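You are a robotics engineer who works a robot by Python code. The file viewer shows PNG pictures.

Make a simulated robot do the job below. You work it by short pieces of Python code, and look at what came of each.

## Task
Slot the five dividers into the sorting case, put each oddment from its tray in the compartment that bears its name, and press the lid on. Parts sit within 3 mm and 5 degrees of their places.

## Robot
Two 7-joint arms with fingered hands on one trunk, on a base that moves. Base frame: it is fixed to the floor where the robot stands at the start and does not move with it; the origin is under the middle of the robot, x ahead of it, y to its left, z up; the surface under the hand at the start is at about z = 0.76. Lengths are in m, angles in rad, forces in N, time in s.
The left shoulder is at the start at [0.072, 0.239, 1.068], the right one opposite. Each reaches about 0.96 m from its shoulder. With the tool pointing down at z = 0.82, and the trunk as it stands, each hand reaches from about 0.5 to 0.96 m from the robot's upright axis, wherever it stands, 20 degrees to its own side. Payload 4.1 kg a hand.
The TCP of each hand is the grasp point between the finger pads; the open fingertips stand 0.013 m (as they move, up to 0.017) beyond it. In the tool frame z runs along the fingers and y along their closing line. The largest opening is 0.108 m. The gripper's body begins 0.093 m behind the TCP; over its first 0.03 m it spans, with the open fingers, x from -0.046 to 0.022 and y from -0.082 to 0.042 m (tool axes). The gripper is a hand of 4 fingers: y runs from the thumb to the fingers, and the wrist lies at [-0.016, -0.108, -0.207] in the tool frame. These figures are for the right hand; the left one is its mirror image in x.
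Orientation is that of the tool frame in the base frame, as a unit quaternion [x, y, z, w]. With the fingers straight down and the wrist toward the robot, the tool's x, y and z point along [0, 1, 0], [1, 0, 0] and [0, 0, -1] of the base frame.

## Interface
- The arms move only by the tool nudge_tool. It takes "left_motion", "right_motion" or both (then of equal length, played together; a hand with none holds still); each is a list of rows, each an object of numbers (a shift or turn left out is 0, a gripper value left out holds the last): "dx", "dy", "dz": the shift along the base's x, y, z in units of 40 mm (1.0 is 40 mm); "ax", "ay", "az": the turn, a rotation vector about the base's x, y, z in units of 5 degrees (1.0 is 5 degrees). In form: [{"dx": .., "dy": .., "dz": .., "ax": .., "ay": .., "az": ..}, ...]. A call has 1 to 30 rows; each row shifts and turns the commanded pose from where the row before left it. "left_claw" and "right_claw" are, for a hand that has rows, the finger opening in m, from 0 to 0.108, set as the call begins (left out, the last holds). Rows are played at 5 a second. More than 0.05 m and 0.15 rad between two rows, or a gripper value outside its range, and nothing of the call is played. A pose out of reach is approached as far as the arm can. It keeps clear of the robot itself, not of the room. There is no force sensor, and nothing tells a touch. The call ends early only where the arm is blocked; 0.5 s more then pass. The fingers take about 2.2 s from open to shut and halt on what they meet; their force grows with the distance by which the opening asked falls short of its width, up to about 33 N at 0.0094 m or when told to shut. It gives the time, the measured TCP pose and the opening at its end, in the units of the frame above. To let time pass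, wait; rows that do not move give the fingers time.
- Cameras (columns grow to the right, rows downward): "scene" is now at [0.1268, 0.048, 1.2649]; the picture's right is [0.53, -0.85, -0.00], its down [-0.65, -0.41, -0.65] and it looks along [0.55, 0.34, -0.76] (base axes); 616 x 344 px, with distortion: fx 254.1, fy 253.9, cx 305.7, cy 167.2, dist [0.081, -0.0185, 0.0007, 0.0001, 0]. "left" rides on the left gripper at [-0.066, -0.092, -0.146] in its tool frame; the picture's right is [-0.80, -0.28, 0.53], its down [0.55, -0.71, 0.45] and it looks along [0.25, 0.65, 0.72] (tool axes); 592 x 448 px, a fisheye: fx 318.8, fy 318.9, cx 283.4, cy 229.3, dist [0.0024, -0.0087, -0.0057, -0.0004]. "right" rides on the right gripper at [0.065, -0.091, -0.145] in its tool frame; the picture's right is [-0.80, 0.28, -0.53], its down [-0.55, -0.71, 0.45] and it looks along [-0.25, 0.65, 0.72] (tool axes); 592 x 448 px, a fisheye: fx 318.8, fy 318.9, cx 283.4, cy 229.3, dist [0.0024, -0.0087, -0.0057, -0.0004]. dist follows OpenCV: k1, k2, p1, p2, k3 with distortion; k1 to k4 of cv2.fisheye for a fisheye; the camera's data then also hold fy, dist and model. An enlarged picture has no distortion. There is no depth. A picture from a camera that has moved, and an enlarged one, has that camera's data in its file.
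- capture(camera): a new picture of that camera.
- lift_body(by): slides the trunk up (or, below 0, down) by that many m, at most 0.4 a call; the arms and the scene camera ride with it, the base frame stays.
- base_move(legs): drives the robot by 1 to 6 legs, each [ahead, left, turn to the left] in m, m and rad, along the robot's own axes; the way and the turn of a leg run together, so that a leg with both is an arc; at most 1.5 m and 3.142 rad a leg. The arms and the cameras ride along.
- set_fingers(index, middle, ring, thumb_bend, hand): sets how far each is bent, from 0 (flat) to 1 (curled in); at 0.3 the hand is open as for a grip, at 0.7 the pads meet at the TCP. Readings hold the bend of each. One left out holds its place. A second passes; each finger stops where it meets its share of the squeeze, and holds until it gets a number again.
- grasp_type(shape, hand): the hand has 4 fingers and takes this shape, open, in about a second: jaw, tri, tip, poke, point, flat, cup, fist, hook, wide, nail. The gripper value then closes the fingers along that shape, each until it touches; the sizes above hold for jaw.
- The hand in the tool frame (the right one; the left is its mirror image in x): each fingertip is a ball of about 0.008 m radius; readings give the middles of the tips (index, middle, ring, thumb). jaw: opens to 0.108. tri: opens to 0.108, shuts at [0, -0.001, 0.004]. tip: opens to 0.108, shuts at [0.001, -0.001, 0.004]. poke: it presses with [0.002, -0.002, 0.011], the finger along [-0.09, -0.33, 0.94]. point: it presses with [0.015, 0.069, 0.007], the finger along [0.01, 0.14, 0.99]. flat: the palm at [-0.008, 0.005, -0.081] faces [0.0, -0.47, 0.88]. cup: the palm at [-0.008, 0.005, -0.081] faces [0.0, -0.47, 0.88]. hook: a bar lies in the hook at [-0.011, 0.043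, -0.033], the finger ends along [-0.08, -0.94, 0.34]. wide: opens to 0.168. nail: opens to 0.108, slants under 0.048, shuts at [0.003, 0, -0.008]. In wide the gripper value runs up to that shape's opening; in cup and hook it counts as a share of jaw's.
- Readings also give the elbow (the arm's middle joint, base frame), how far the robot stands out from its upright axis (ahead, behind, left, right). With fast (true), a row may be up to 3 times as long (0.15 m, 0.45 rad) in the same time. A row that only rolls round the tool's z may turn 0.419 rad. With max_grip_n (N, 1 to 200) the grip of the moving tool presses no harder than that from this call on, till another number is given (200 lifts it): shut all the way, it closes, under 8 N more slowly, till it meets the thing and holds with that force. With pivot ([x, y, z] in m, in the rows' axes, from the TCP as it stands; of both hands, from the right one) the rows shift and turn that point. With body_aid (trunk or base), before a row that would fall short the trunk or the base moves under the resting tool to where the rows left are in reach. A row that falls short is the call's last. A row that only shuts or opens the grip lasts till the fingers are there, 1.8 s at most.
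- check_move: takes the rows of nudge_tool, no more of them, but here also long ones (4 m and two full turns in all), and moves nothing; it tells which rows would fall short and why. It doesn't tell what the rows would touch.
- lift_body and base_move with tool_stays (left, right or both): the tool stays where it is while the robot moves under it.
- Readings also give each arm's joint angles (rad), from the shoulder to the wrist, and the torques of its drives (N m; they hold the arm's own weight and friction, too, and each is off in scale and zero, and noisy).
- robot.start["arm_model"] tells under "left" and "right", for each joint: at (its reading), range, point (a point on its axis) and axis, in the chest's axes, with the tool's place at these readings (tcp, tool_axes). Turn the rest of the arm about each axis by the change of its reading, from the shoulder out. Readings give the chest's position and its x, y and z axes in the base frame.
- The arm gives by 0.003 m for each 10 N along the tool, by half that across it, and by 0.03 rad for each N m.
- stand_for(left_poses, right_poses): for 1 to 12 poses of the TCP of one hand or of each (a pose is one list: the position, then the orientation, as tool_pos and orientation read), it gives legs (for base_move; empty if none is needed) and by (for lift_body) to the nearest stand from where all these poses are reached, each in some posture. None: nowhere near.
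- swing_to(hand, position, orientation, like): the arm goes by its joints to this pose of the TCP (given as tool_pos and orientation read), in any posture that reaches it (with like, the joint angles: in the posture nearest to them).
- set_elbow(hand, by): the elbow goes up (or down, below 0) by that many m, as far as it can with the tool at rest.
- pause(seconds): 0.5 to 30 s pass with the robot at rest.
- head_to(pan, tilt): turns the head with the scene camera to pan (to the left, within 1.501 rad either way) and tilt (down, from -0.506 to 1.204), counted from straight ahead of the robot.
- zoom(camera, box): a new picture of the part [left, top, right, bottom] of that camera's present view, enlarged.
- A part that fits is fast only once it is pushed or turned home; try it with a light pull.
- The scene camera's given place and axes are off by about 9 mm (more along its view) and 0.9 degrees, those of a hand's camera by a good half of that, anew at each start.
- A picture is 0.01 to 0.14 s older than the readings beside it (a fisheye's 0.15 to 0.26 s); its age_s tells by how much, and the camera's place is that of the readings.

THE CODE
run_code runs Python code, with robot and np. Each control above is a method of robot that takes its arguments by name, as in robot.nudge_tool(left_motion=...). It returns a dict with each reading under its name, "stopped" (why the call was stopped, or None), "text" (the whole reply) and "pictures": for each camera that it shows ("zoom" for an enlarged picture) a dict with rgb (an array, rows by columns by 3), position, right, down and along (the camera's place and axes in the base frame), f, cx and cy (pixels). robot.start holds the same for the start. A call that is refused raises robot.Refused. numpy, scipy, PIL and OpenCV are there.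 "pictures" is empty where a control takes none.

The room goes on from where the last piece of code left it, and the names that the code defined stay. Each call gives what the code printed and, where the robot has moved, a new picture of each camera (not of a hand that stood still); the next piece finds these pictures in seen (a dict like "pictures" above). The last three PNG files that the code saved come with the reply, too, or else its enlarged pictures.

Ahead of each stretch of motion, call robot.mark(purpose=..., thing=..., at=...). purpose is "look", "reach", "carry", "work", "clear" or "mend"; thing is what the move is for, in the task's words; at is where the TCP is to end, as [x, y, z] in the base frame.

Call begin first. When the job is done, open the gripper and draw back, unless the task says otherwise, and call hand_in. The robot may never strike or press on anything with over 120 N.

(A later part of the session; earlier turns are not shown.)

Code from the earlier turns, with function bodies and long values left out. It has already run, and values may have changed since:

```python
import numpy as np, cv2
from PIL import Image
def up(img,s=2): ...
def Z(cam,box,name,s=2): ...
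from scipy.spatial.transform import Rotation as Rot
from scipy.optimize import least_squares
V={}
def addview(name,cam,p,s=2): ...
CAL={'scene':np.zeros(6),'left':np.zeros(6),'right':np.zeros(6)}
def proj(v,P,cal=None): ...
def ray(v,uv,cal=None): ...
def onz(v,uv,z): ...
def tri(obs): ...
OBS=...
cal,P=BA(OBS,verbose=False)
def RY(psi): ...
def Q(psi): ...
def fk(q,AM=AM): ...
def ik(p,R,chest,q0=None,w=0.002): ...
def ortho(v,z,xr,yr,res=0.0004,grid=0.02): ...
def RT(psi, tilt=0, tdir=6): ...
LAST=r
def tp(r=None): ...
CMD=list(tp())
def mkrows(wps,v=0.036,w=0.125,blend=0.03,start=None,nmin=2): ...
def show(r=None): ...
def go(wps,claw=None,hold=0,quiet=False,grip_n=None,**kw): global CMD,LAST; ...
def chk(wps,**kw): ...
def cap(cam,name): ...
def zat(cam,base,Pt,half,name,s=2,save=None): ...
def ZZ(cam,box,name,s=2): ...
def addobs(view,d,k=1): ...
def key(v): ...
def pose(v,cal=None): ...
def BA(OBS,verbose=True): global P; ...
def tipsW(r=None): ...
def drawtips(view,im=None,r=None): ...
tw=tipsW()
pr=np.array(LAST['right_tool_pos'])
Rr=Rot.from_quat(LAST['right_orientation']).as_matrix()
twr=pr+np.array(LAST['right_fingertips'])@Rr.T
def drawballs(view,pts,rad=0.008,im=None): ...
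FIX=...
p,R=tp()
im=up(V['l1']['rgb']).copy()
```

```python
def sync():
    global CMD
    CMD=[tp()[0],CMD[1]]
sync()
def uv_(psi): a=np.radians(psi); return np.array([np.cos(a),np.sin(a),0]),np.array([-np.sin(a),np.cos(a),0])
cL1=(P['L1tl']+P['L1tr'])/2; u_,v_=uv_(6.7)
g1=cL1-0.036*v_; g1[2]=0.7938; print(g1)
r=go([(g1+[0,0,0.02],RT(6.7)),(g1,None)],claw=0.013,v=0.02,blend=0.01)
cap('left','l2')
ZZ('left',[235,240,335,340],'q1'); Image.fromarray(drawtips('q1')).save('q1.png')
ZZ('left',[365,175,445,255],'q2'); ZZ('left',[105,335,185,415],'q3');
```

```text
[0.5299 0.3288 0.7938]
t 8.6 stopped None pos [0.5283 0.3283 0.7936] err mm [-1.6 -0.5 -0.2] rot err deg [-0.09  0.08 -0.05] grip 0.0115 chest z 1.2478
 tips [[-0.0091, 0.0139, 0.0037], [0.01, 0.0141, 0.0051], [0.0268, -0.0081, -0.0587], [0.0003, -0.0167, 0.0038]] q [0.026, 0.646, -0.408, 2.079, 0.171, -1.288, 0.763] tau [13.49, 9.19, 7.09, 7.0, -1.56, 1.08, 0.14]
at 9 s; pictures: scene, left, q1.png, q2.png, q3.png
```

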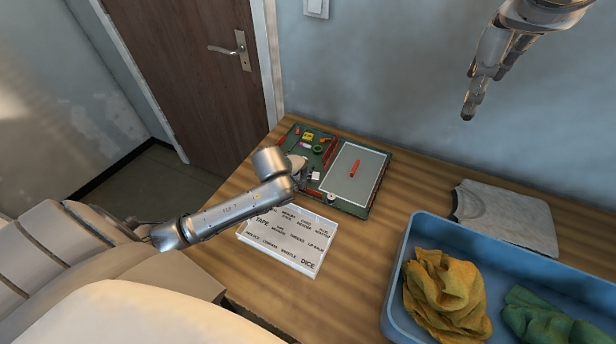

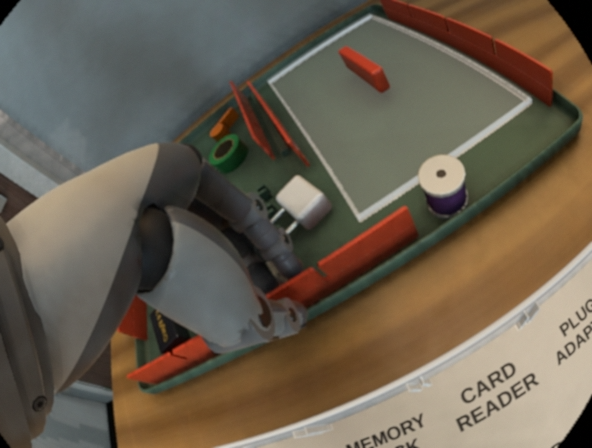

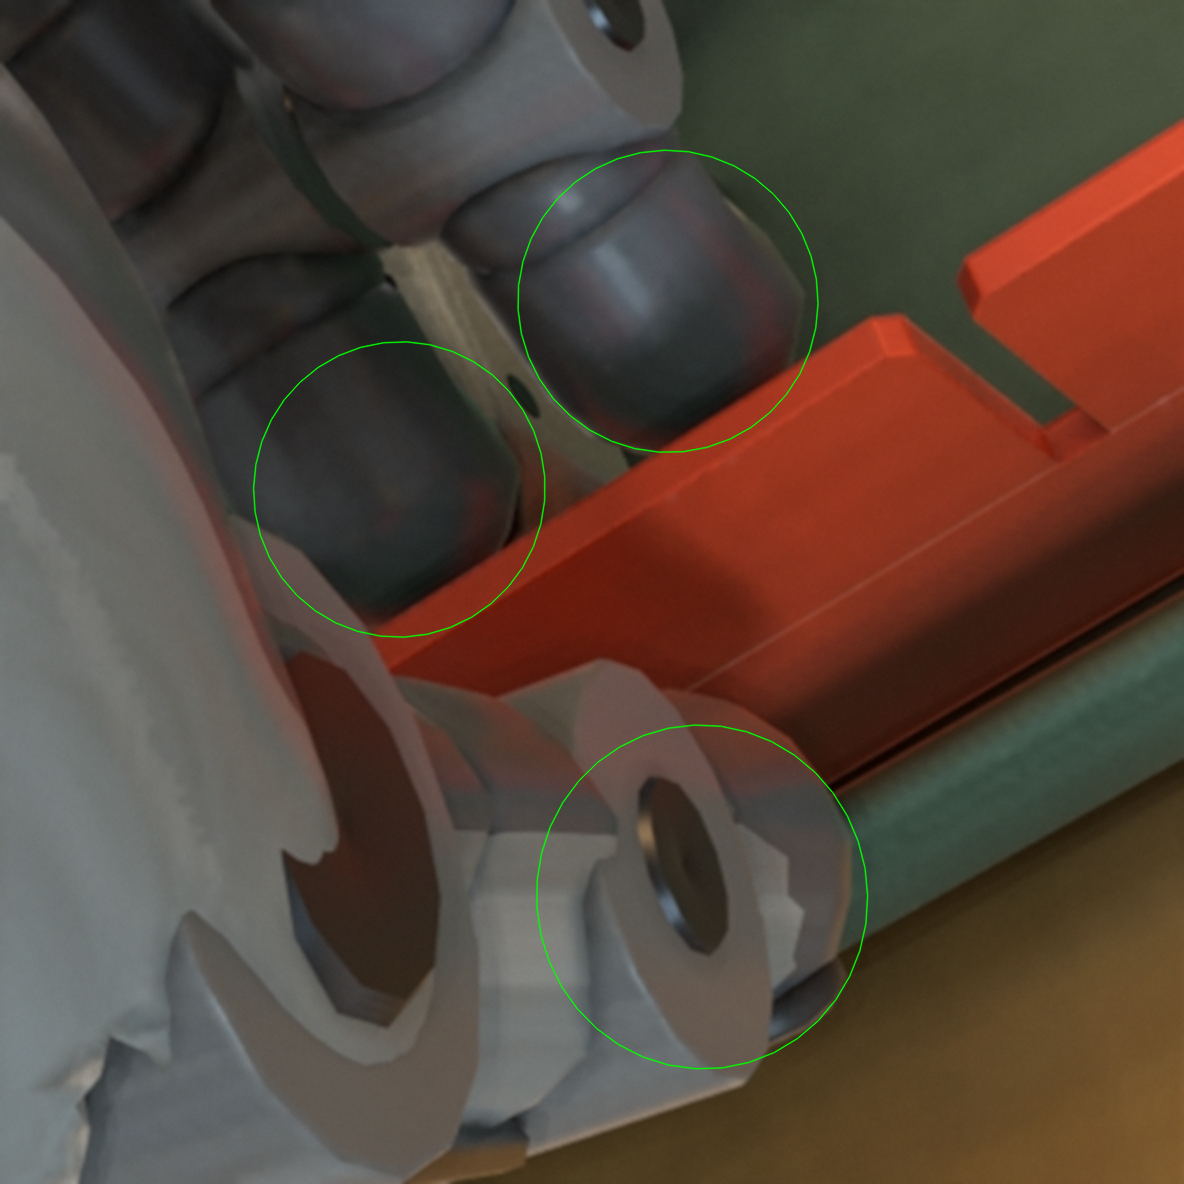

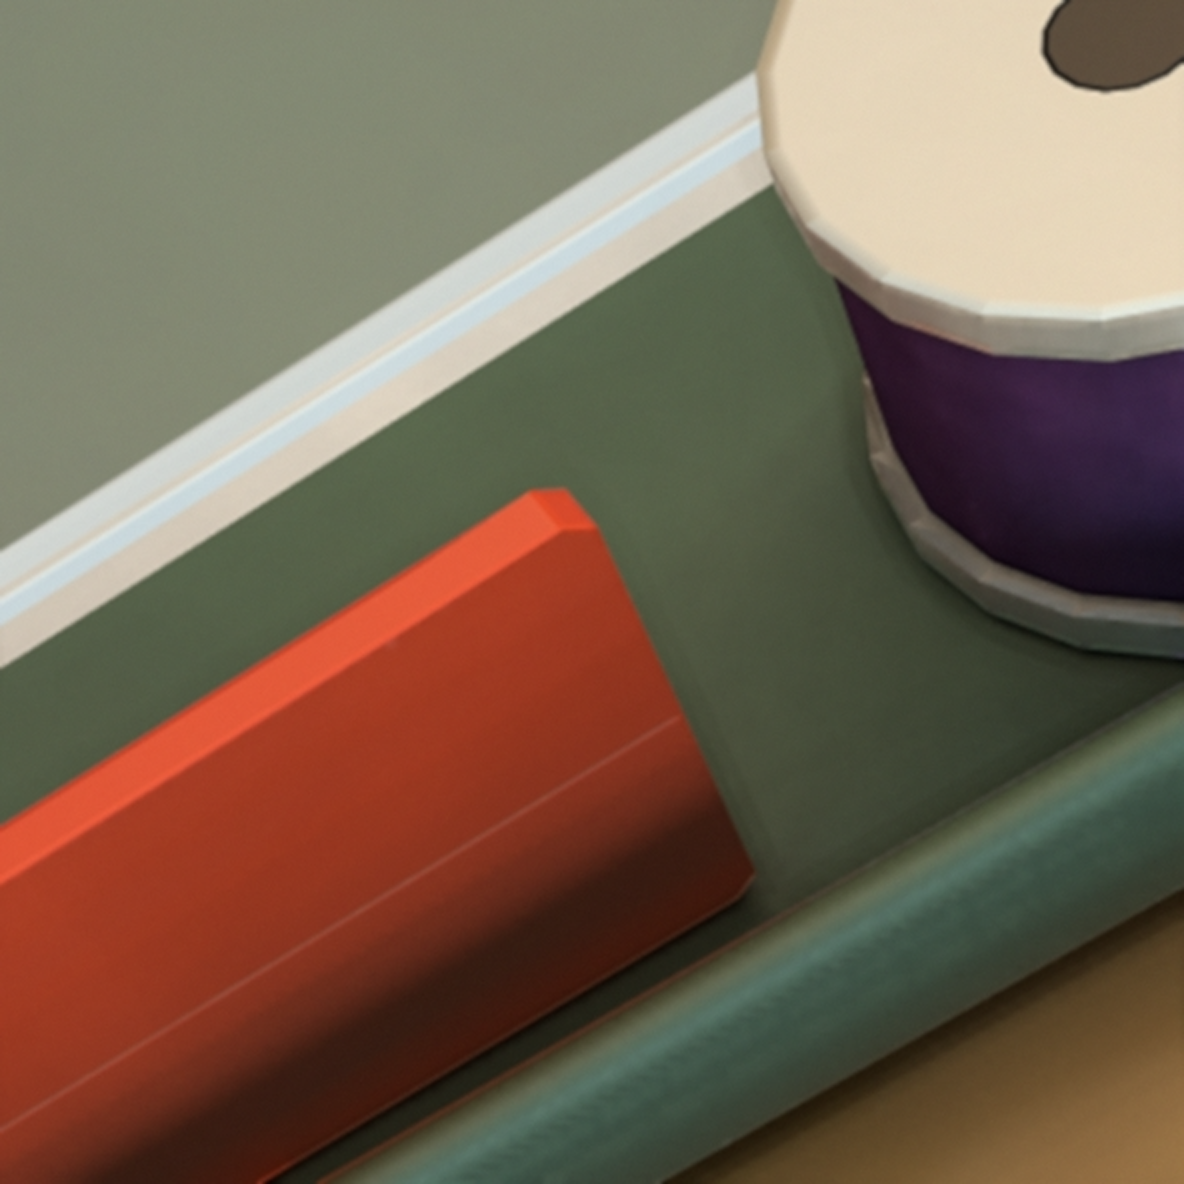

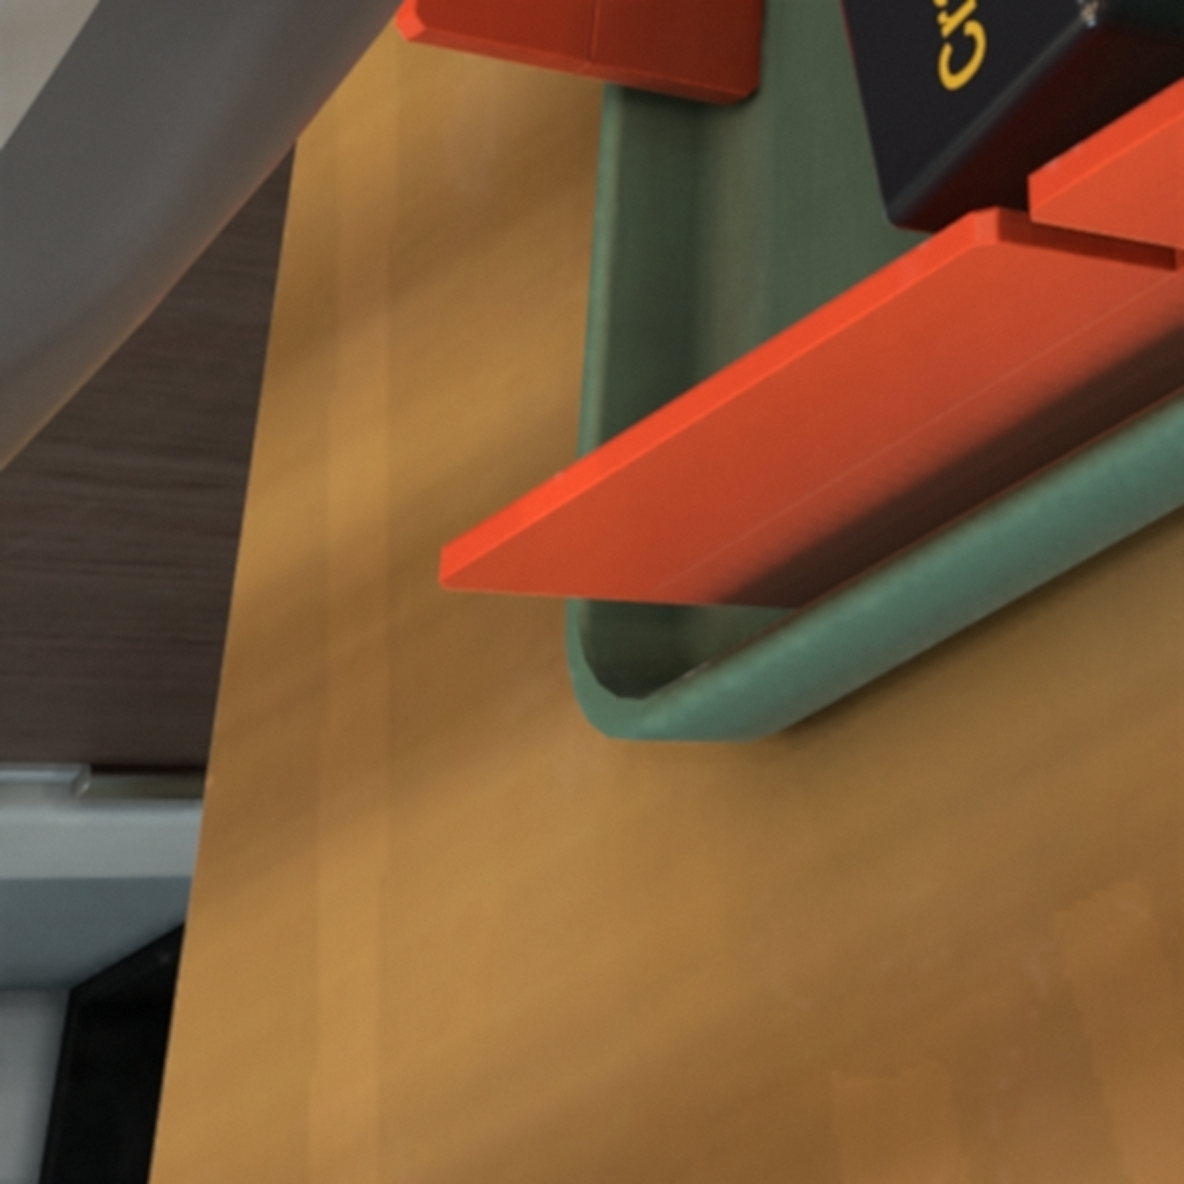

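```python
from scipy.ndimage import map_coordinates, gaussian_filter
def redness(v):
    if 'red' not in v:
        im=gaussian_filter(v['rgb'].astype(float),(0.7,0.7,0)); v['red']=(im[...,0]-im[...,1])/(im.sum(2)+25)
    return v['red']
def boxsil(dim,Rb,tb,cam,step=0.002,mg=0.002):
    """silhouette sample points of box dim=(L,T,H) in its own frame (origin centre of the top edge, z up)"""
    L,T_,H=dim; lo=np.array([-L/2,-T_/2,-H]);hi=np.array([L/2,T_/2,0]); c=Rb.T@(cam-tb); out=[]
    vis=lambda ax,sg:(c[ax]>hi[ax]) if sg else (c[ax]<lo[ax])
    for a in range(3):
        if a==1: continue
        b_,c_=[k for k in range(3) if k!=a]
        for sb in (0,1):
            for sc in (0,1):
                if vis(b_,sb)!=vis(c_,sc):
                    st=step if a==0 else step/3
                    for s in np.arange(lo[a]+mg,hi[a]-mg,st):
                        p=np.zeros(3);p[a]=s;p[b_]=(lo,hi)[sb][b_];p[c_]=(lo,hi)[sc][c_]; dd=np.zeros(3);dd[a]=1; out.append((p,dd))
    return np.array([o[0] for o in out]),np.array([o[1] for o in out]),(lo+hi)/2
def fitdiv(views,Rb,tb,dim,srch=(25,12,6),thr=0.27,prior=(0.004,0.004,0.004,0.1,0.05,0.05),fitdim=False,draw=None,notches=(),nside='top'):
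    x=np.zeros(9); R00,t00=Rb.copy(),tb.copy()
    def mk(x): return R00@Rot.from_rotvec(x[3:6]).as_matrix(),t00+R00@x[:3]
    for S in srch:
        Rb,tb=mk(x); data=[]
        for vn in views:
            v=V[vn]; s=v['s']; pts,dirs,cen=boxsil(dim,Rb,tb,pose(v)[1])
            keep=np.ones(len(pts),bool)
            for nx in notches: keep&=~((np.abs(pts[:,0]-nx)<0.005)&(dirs[:,0]>0)&((pts[:,2]>-0.01) if nside=='top' else (pts[:,2]<-0.01)))
            pts,dirs=pts[keep],dirs[keep]
            sc=1+x[6:9]/np.array(dim)
            W=lambda p:(p*sc)@Rb.T+tb
            u=(proj(v,W(pts))+.5)/s-.5; u2=(proj(v,W(pts+dirs*.001))+.5)/s-.5
            inn=np.where(dirs[:,:1]>0,np.c_[pts[:,0],0*pts[:,0]+cen[1],0*pts[:,0]+cen[2]],np.c_[pts[:,0]*.9,0*pts[:,0],pts[:,2]])
            uc=(proj(v,W(inn))+.5)/s-.5
            tg=u2-u;tg/=np.linalg.norm(tg,axis=1)[:,None]; n=np.c_[-tg[:,1],tg[:,0]]; n*=np.sign(((u-uc)*n).sum(1))[:,None]
            red=redness(v);Hh,Ww=red.shape; ts=np.arange(-S,S+.1,.25)
            for i in range(len(pts)):
                q=u[i]+ts[:,None]*n[i]
                if q.min()<1 or q[:,0].max()>Ww-2 or q[:,1].max()>Hh-2: continue
                pr=map_coordinates(red,[q[:,1],q[:,0]],order=1); k=np.where((pr[:-1]>thr)&(pr[1:]<=thr))[0]
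                if len(k)==0: continue
                k=k[np.argmin(np.abs(ts[k]))]
                ends=map_coordinates(red,np.array([(u[i]+(ts[k]+o)*n[i])[::-1] for o in (-3.5,3.5)]).T,order=1)
                if ends[0]-ends[1]<0.1: continue
                lv=ends.mean(); k2=np.where((pr[:-1]>lv)&(pr[1:]<=lv))[0]
                if len(k2): k=k2[np.argmin(np.abs(k2-k))]
                data.append((vn,pts[i],u[i]+(ts[k]+.125)*n[i],n[i]))
        G={}
        for vn in views:
            D=[d_ for d_ in data if d_[0]==vn]
            if D: G[vn]=tuple(np.array([d_[k] for d_ in D]) for k in (1,2,3))
        sd=np.array(list(prior)+([.001,.0003,.001] if fitdim else [1e-6]*3))
        def res(x):
            Rb,tb=mk(x); sc=1+x[6:9]/np.array(dim); r=[]
            for vn,(p,q,n) in G.items(): r.append((((proj(vn,(p*sc)@Rb.T+tb)+.5)/V[vn]['s']-.5-q)*n).sum(1))
            return np.concatenate(r+[3*x/sd])
        so=least_squares(res,x,x_scale=sd,loss='cauchy' if S<20 else 'soft_l1',f_scale=1.0); x=so.x
    Rb,tb=mk(x); rr=so.fun[:-9]
    print('fit n',len(rr),'inl',(np.abs(rr)<1).sum(),'med %.2f'%np.median(np.abs(rr)),'dx mm',np.round(x[:3]*1000,2),'rot deg',np.round(np.degrees(x[3:6]),2),'ddim',np.round(x[6:]*1000,2))
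    if draw:
        ims=[]
        for vn in views:
            im=V[vn]['rgb'].copy(); pts,_,_=boxsil(np.array(dim)+x[6:],Rb,tb,pose(V[vn])[1],step=.001,mg=0)
            for q in (proj(vn,pts@Rb.T+tb)+.5)/V[vn]['s']-.5:
                if np.abs(q).max()<3000: cv2.circle(im,tuple(np.round(q*16).astype(int)),8,(0,255,0),-1,cv2.LINE_AA,4)
            ims.append(cv2.copyMakeBorder(im,0,592-im.shape[0],0,0,cv2.BORDER_CONSTANT))
        Image.fromarray(np.hstack(ims)).save(draw)
    return Rb,tb
def Rz(deg): return Rot.from_euler('z',deg,degrees=True).as_matrix()
DL=(0.240,0.0024,0.034); NL=(-0.0605,0,0.0605)
Rb,tb=fitdiv(['q1','q2','q3','p7','p8','b'],Rz(96.7),cL1,DL,fitdim=True,notches=NL)
print(tb,Rot.from_matrix(Rb).as_euler('zyx',degrees=True))
Rb,tb=fitdiv(['q1','q2','q3'],Rz(96.7),cL1,DL,notches=NL,prior=(.004,.004,.0003,.003,.003,.03),draw='t.png')
p,R=tp(); print(tb,'in tool',R.T@(tb-p),Rot.from_matrix(Rb).as_euler('zyx',degrees=True))
```

```text
fit n 562 inl 395 med 0.47 dx mm [0.65 0.22 0.77] rot deg [ 0.41 -0.25 -0.21] ddim [ 0.77 -0.33 -3.78]
[0.5255 0.3651 0.7962] [96.4917  0.439   0.2016]
fit n 149 inl 132 med 0.15 dx mm [0.22 0.61 0.5 ] rot deg [ 0.01 -0.31  0.06] ddim [0. 0. 0.]
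[0.5251 0.3647 0.7959] in tool [ 0.0365  0.001  -0.0024] [96.7593  0.0504  0.3081]
at 9 s; pictures: t.png
```

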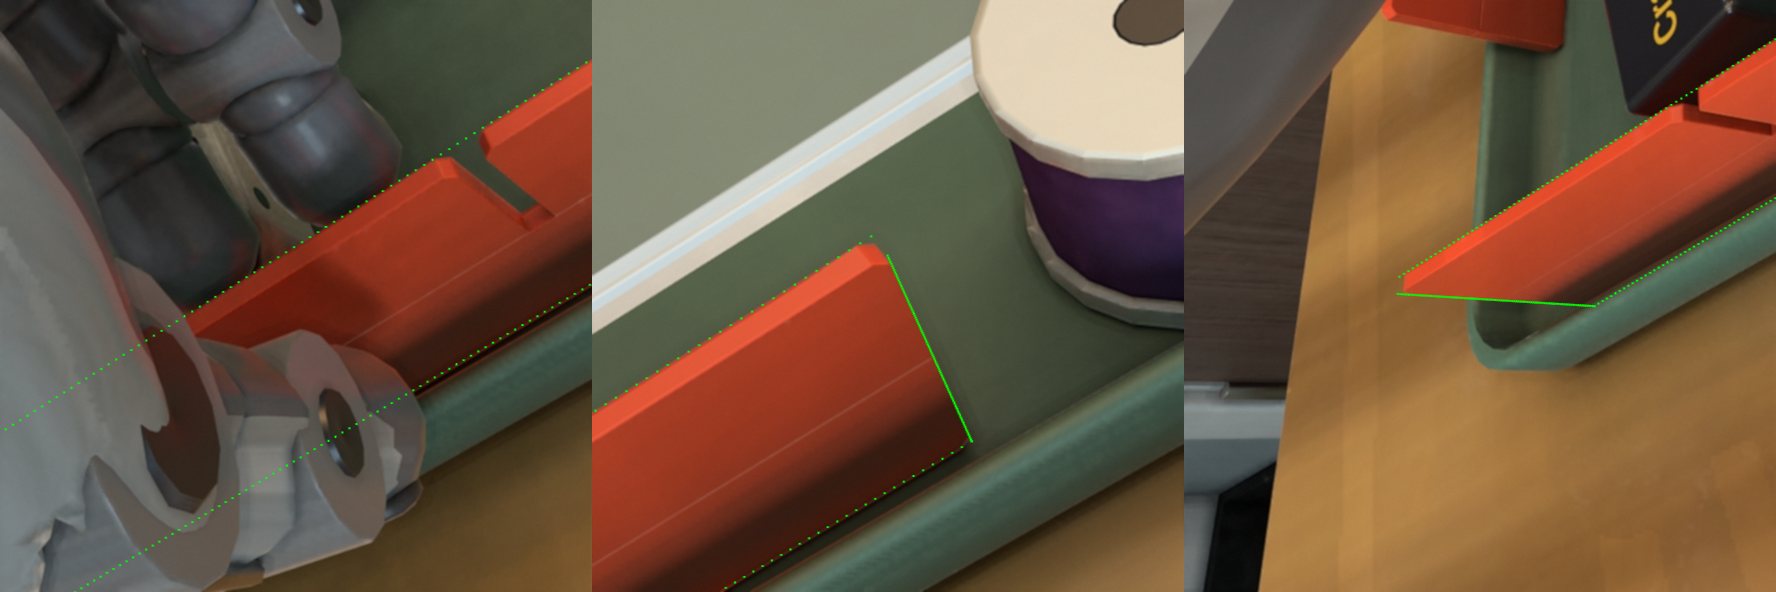

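```python
r=go([(CMD[0]+0.0015*u_,None)],nmin=1,quiet=True)
r=go([],claw=0.0,hold=2,grip_n=20)
def holdviews(tag):
    cap('left',tag)
    for k,b in zip('abc',([235,240,335,340],[355,165,455,265],[100,325,200,425])):
        addview(tag+k,'left',robot.zoom(camera='left',box=b)['pictures']['zoom'])
    return [tag+k for k in 'abc']
vs=holdviews('h1')
Rb1,tb1=fitdiv(vs,Rb,tb,DL,notches=NL,prior=(.004,.004,.0005,.1,.01,.05),draw='t.png')
p,R=tp(); print(tb1,'in tool',R.T@(tb1-p),Rot.from_matrix(Rb1).as_euler('zyx',degrees=True))
```

```text
t 10.6 stopped None pos [0.5312 0.3295 0.7944] err mm [-0.2  0.5  0.6] rot err deg [ 0.    0.   -0.05] grip 0.0 chest z 1.2478
 tips [[-0.0094, 0.0078, 0.0035], [0.0076, 0.0059, 0.004], [0.0272, -0.008, -0.0635], [-0.0014, -0.006, 0.003]] q [0.03, 0.648, -0.408, 2.075, 0.175, -1.286, 0.763] tau [13.17, 9.66, 7.11, 7.79, -1.48, 1.01, 0.11]
fit n 169 inl 152 med 0.28 dx mm [ 0.62 -2.85  0.78] rot deg [ 3.04 -0.08  2.5 ] ddim [ 0. -0. -0.]
[0.5279 0.3656 0.7967] in tool [ 0.0363  0.0009 -0.0023] [99.2654  3.0768 -0.0326]
at 11 s; pictures: scene, left, t.png
```

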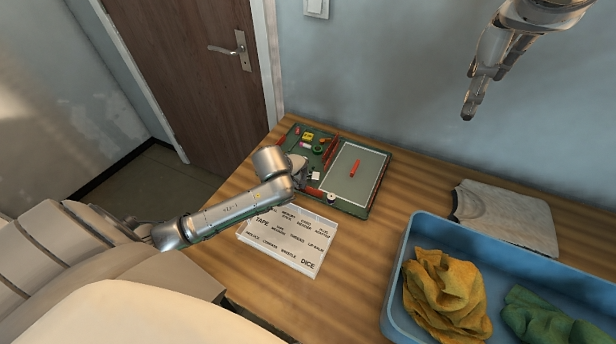

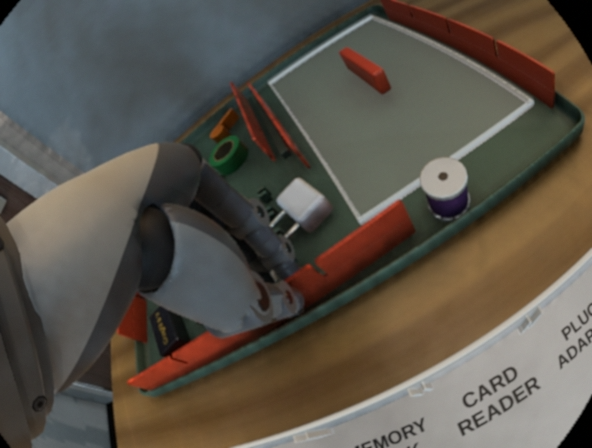

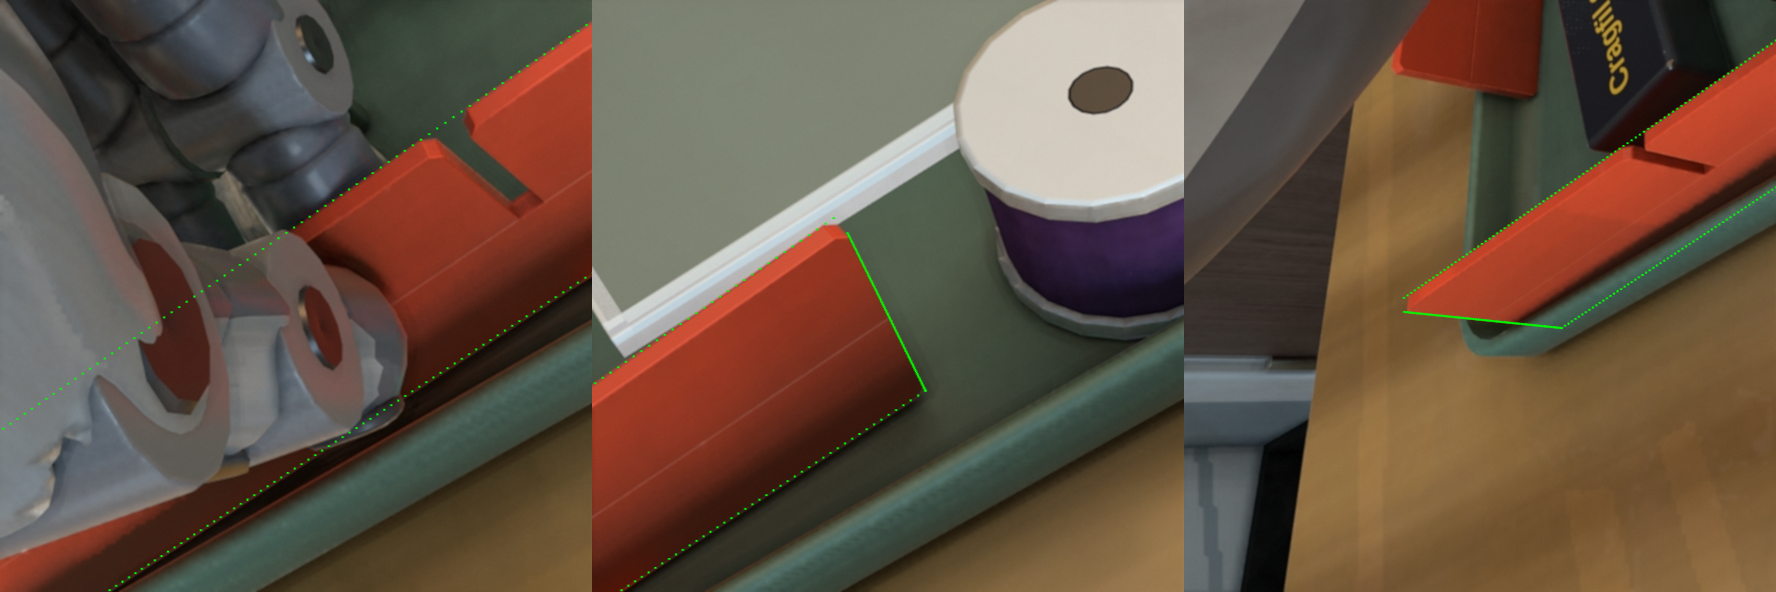

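```python
C=np.mean([P[k] for k in ('Cfl','Cfr','Cnl','Cnr')],0); cpsi=5.7; cu,cv=uv_(cpsi); print(C)
tgt=C+0.025*cu-0.036*cv; tgt[2]=0.846
wp=[(CMD[0]+[0.001,0,0.06],None),(tgt+[0,0,0.008],RT(3.2)),(tgt,None)]
chk(wp+[(tgt-[0,0,.055],None)])
robot.mark(purpose='carry',thing='first long divider',at=[float(tgt[0]),float(tgt[1]),0.794])
r=go(wp,v=0.025,blend=0.02)
vs=holdviews('h2')
def intool(Rb,tb,r=None):
    p,R=tp(r); return R.T@Rb,R.T@(tb-p)
def inworld(H,r=None):
    p,R=tp(r); return R@H[0],p+R@H[1]
H=(R.T@Rb1,R.T@(tb1-p))
Rb2,tb2=fitdiv(vs,*inworld(H),DL,notches=NL,prior=(.004,.004,.004,.1,.05,.05),draw='t.png')
H=intool(Rb2,tb2); print(tb2,'in tool',H[1],Rot.from_matrix(Rb2).as_euler('zyx',degrees=True))
```

```text
[0.3823 0.2684 0.7986]
10 every row is in reach
left fingertips at the last pose, as now bent (base frame): [[0.417, 0.226, 0.787], [0.415, 0.242, 0.787], [0.4, 0.261, 0.854], [0.404, 0.234, 0.788]]
t 13.3 stopped None pos [0.409  0.2353 0.8466] err mm [-1.8  0.2  0.6] rot err deg [-0.    0.16  0.12] grip 0.0 chest z 1.2487
 tips [[-0.0094, 0.0078, 0.0035], [0.0088, 0.0055, 0.0035], [0.0271, -0.0044, -0.0715], [-0.0014, -0.006, 0.003]] q [-0.101, 0.581, -0.614, 2.473, -0.072, -1.581, 0.84] tau [8.67, 5.53, 4.28, 7.62, -1.41, 0.83, 0.1]
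fit n 230 inl 225 med 0.14 dx mm [-1.43  1.07 -0.08] rot deg [0.55 1.37 3.84] ddim [ 0. -0. -0.]
[0.4069 0.27   0.8489] in tool [ 0.0348 -0.0001 -0.0023] [99.8676  3.5963 -1.2977]
at 13 s; pictures: scene, left, t.png
```

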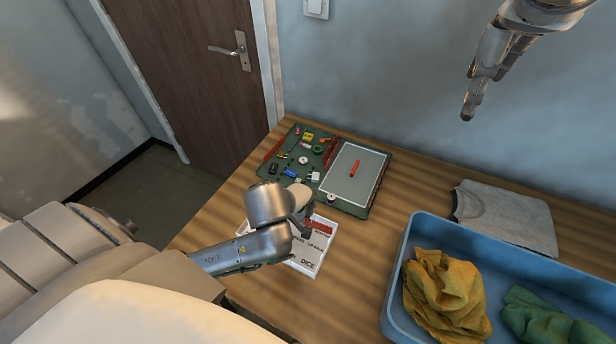

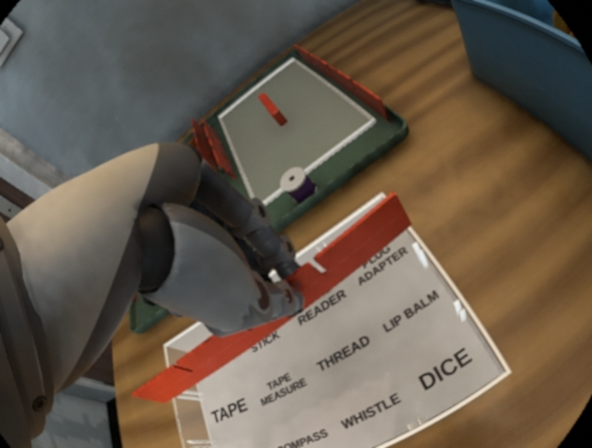

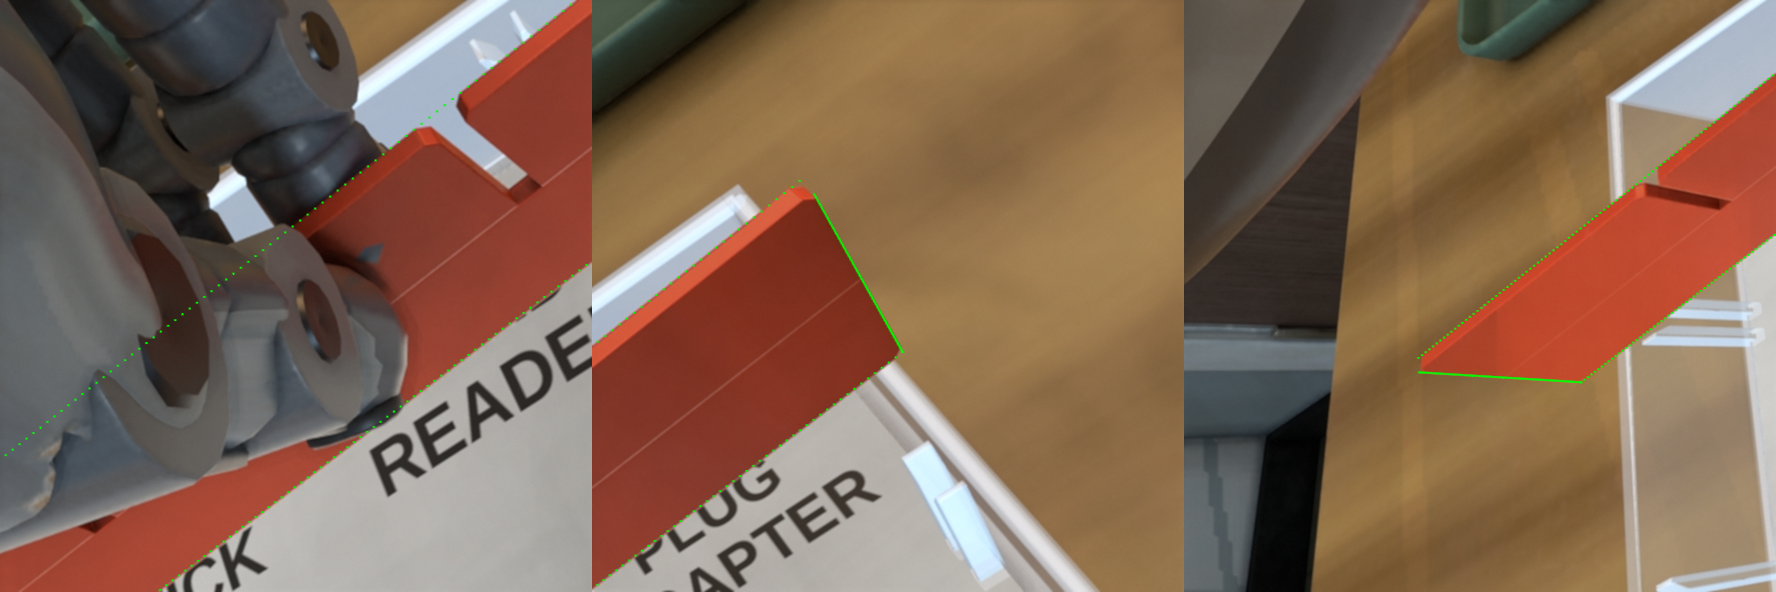

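```python
ZZ('left',[385,215,485,335],'r1'); ZZ('left',[150,335,240,448],'r2'); ZZ('left',[440,320,540,420],'r3')
for nm in ('r1','r2','r3'): print(nm,V[nm]['f'])
print({k:proj(vn,P[k])[0] for vn,k in (('r2','Cfl'),('r3','Cnr'),('h2b','Cfr'))})
```

```text
r1 1299.1
r2 1088.8
r3 794.9
{'Cfl': array([444.6564, 109.1593]), 'Cnr': array([676.2878, 529.2296]), 'Cfr': array([307.8549, 360.6634])}
at 13 s; pictures: r1.png, r2.png, r3.png
```

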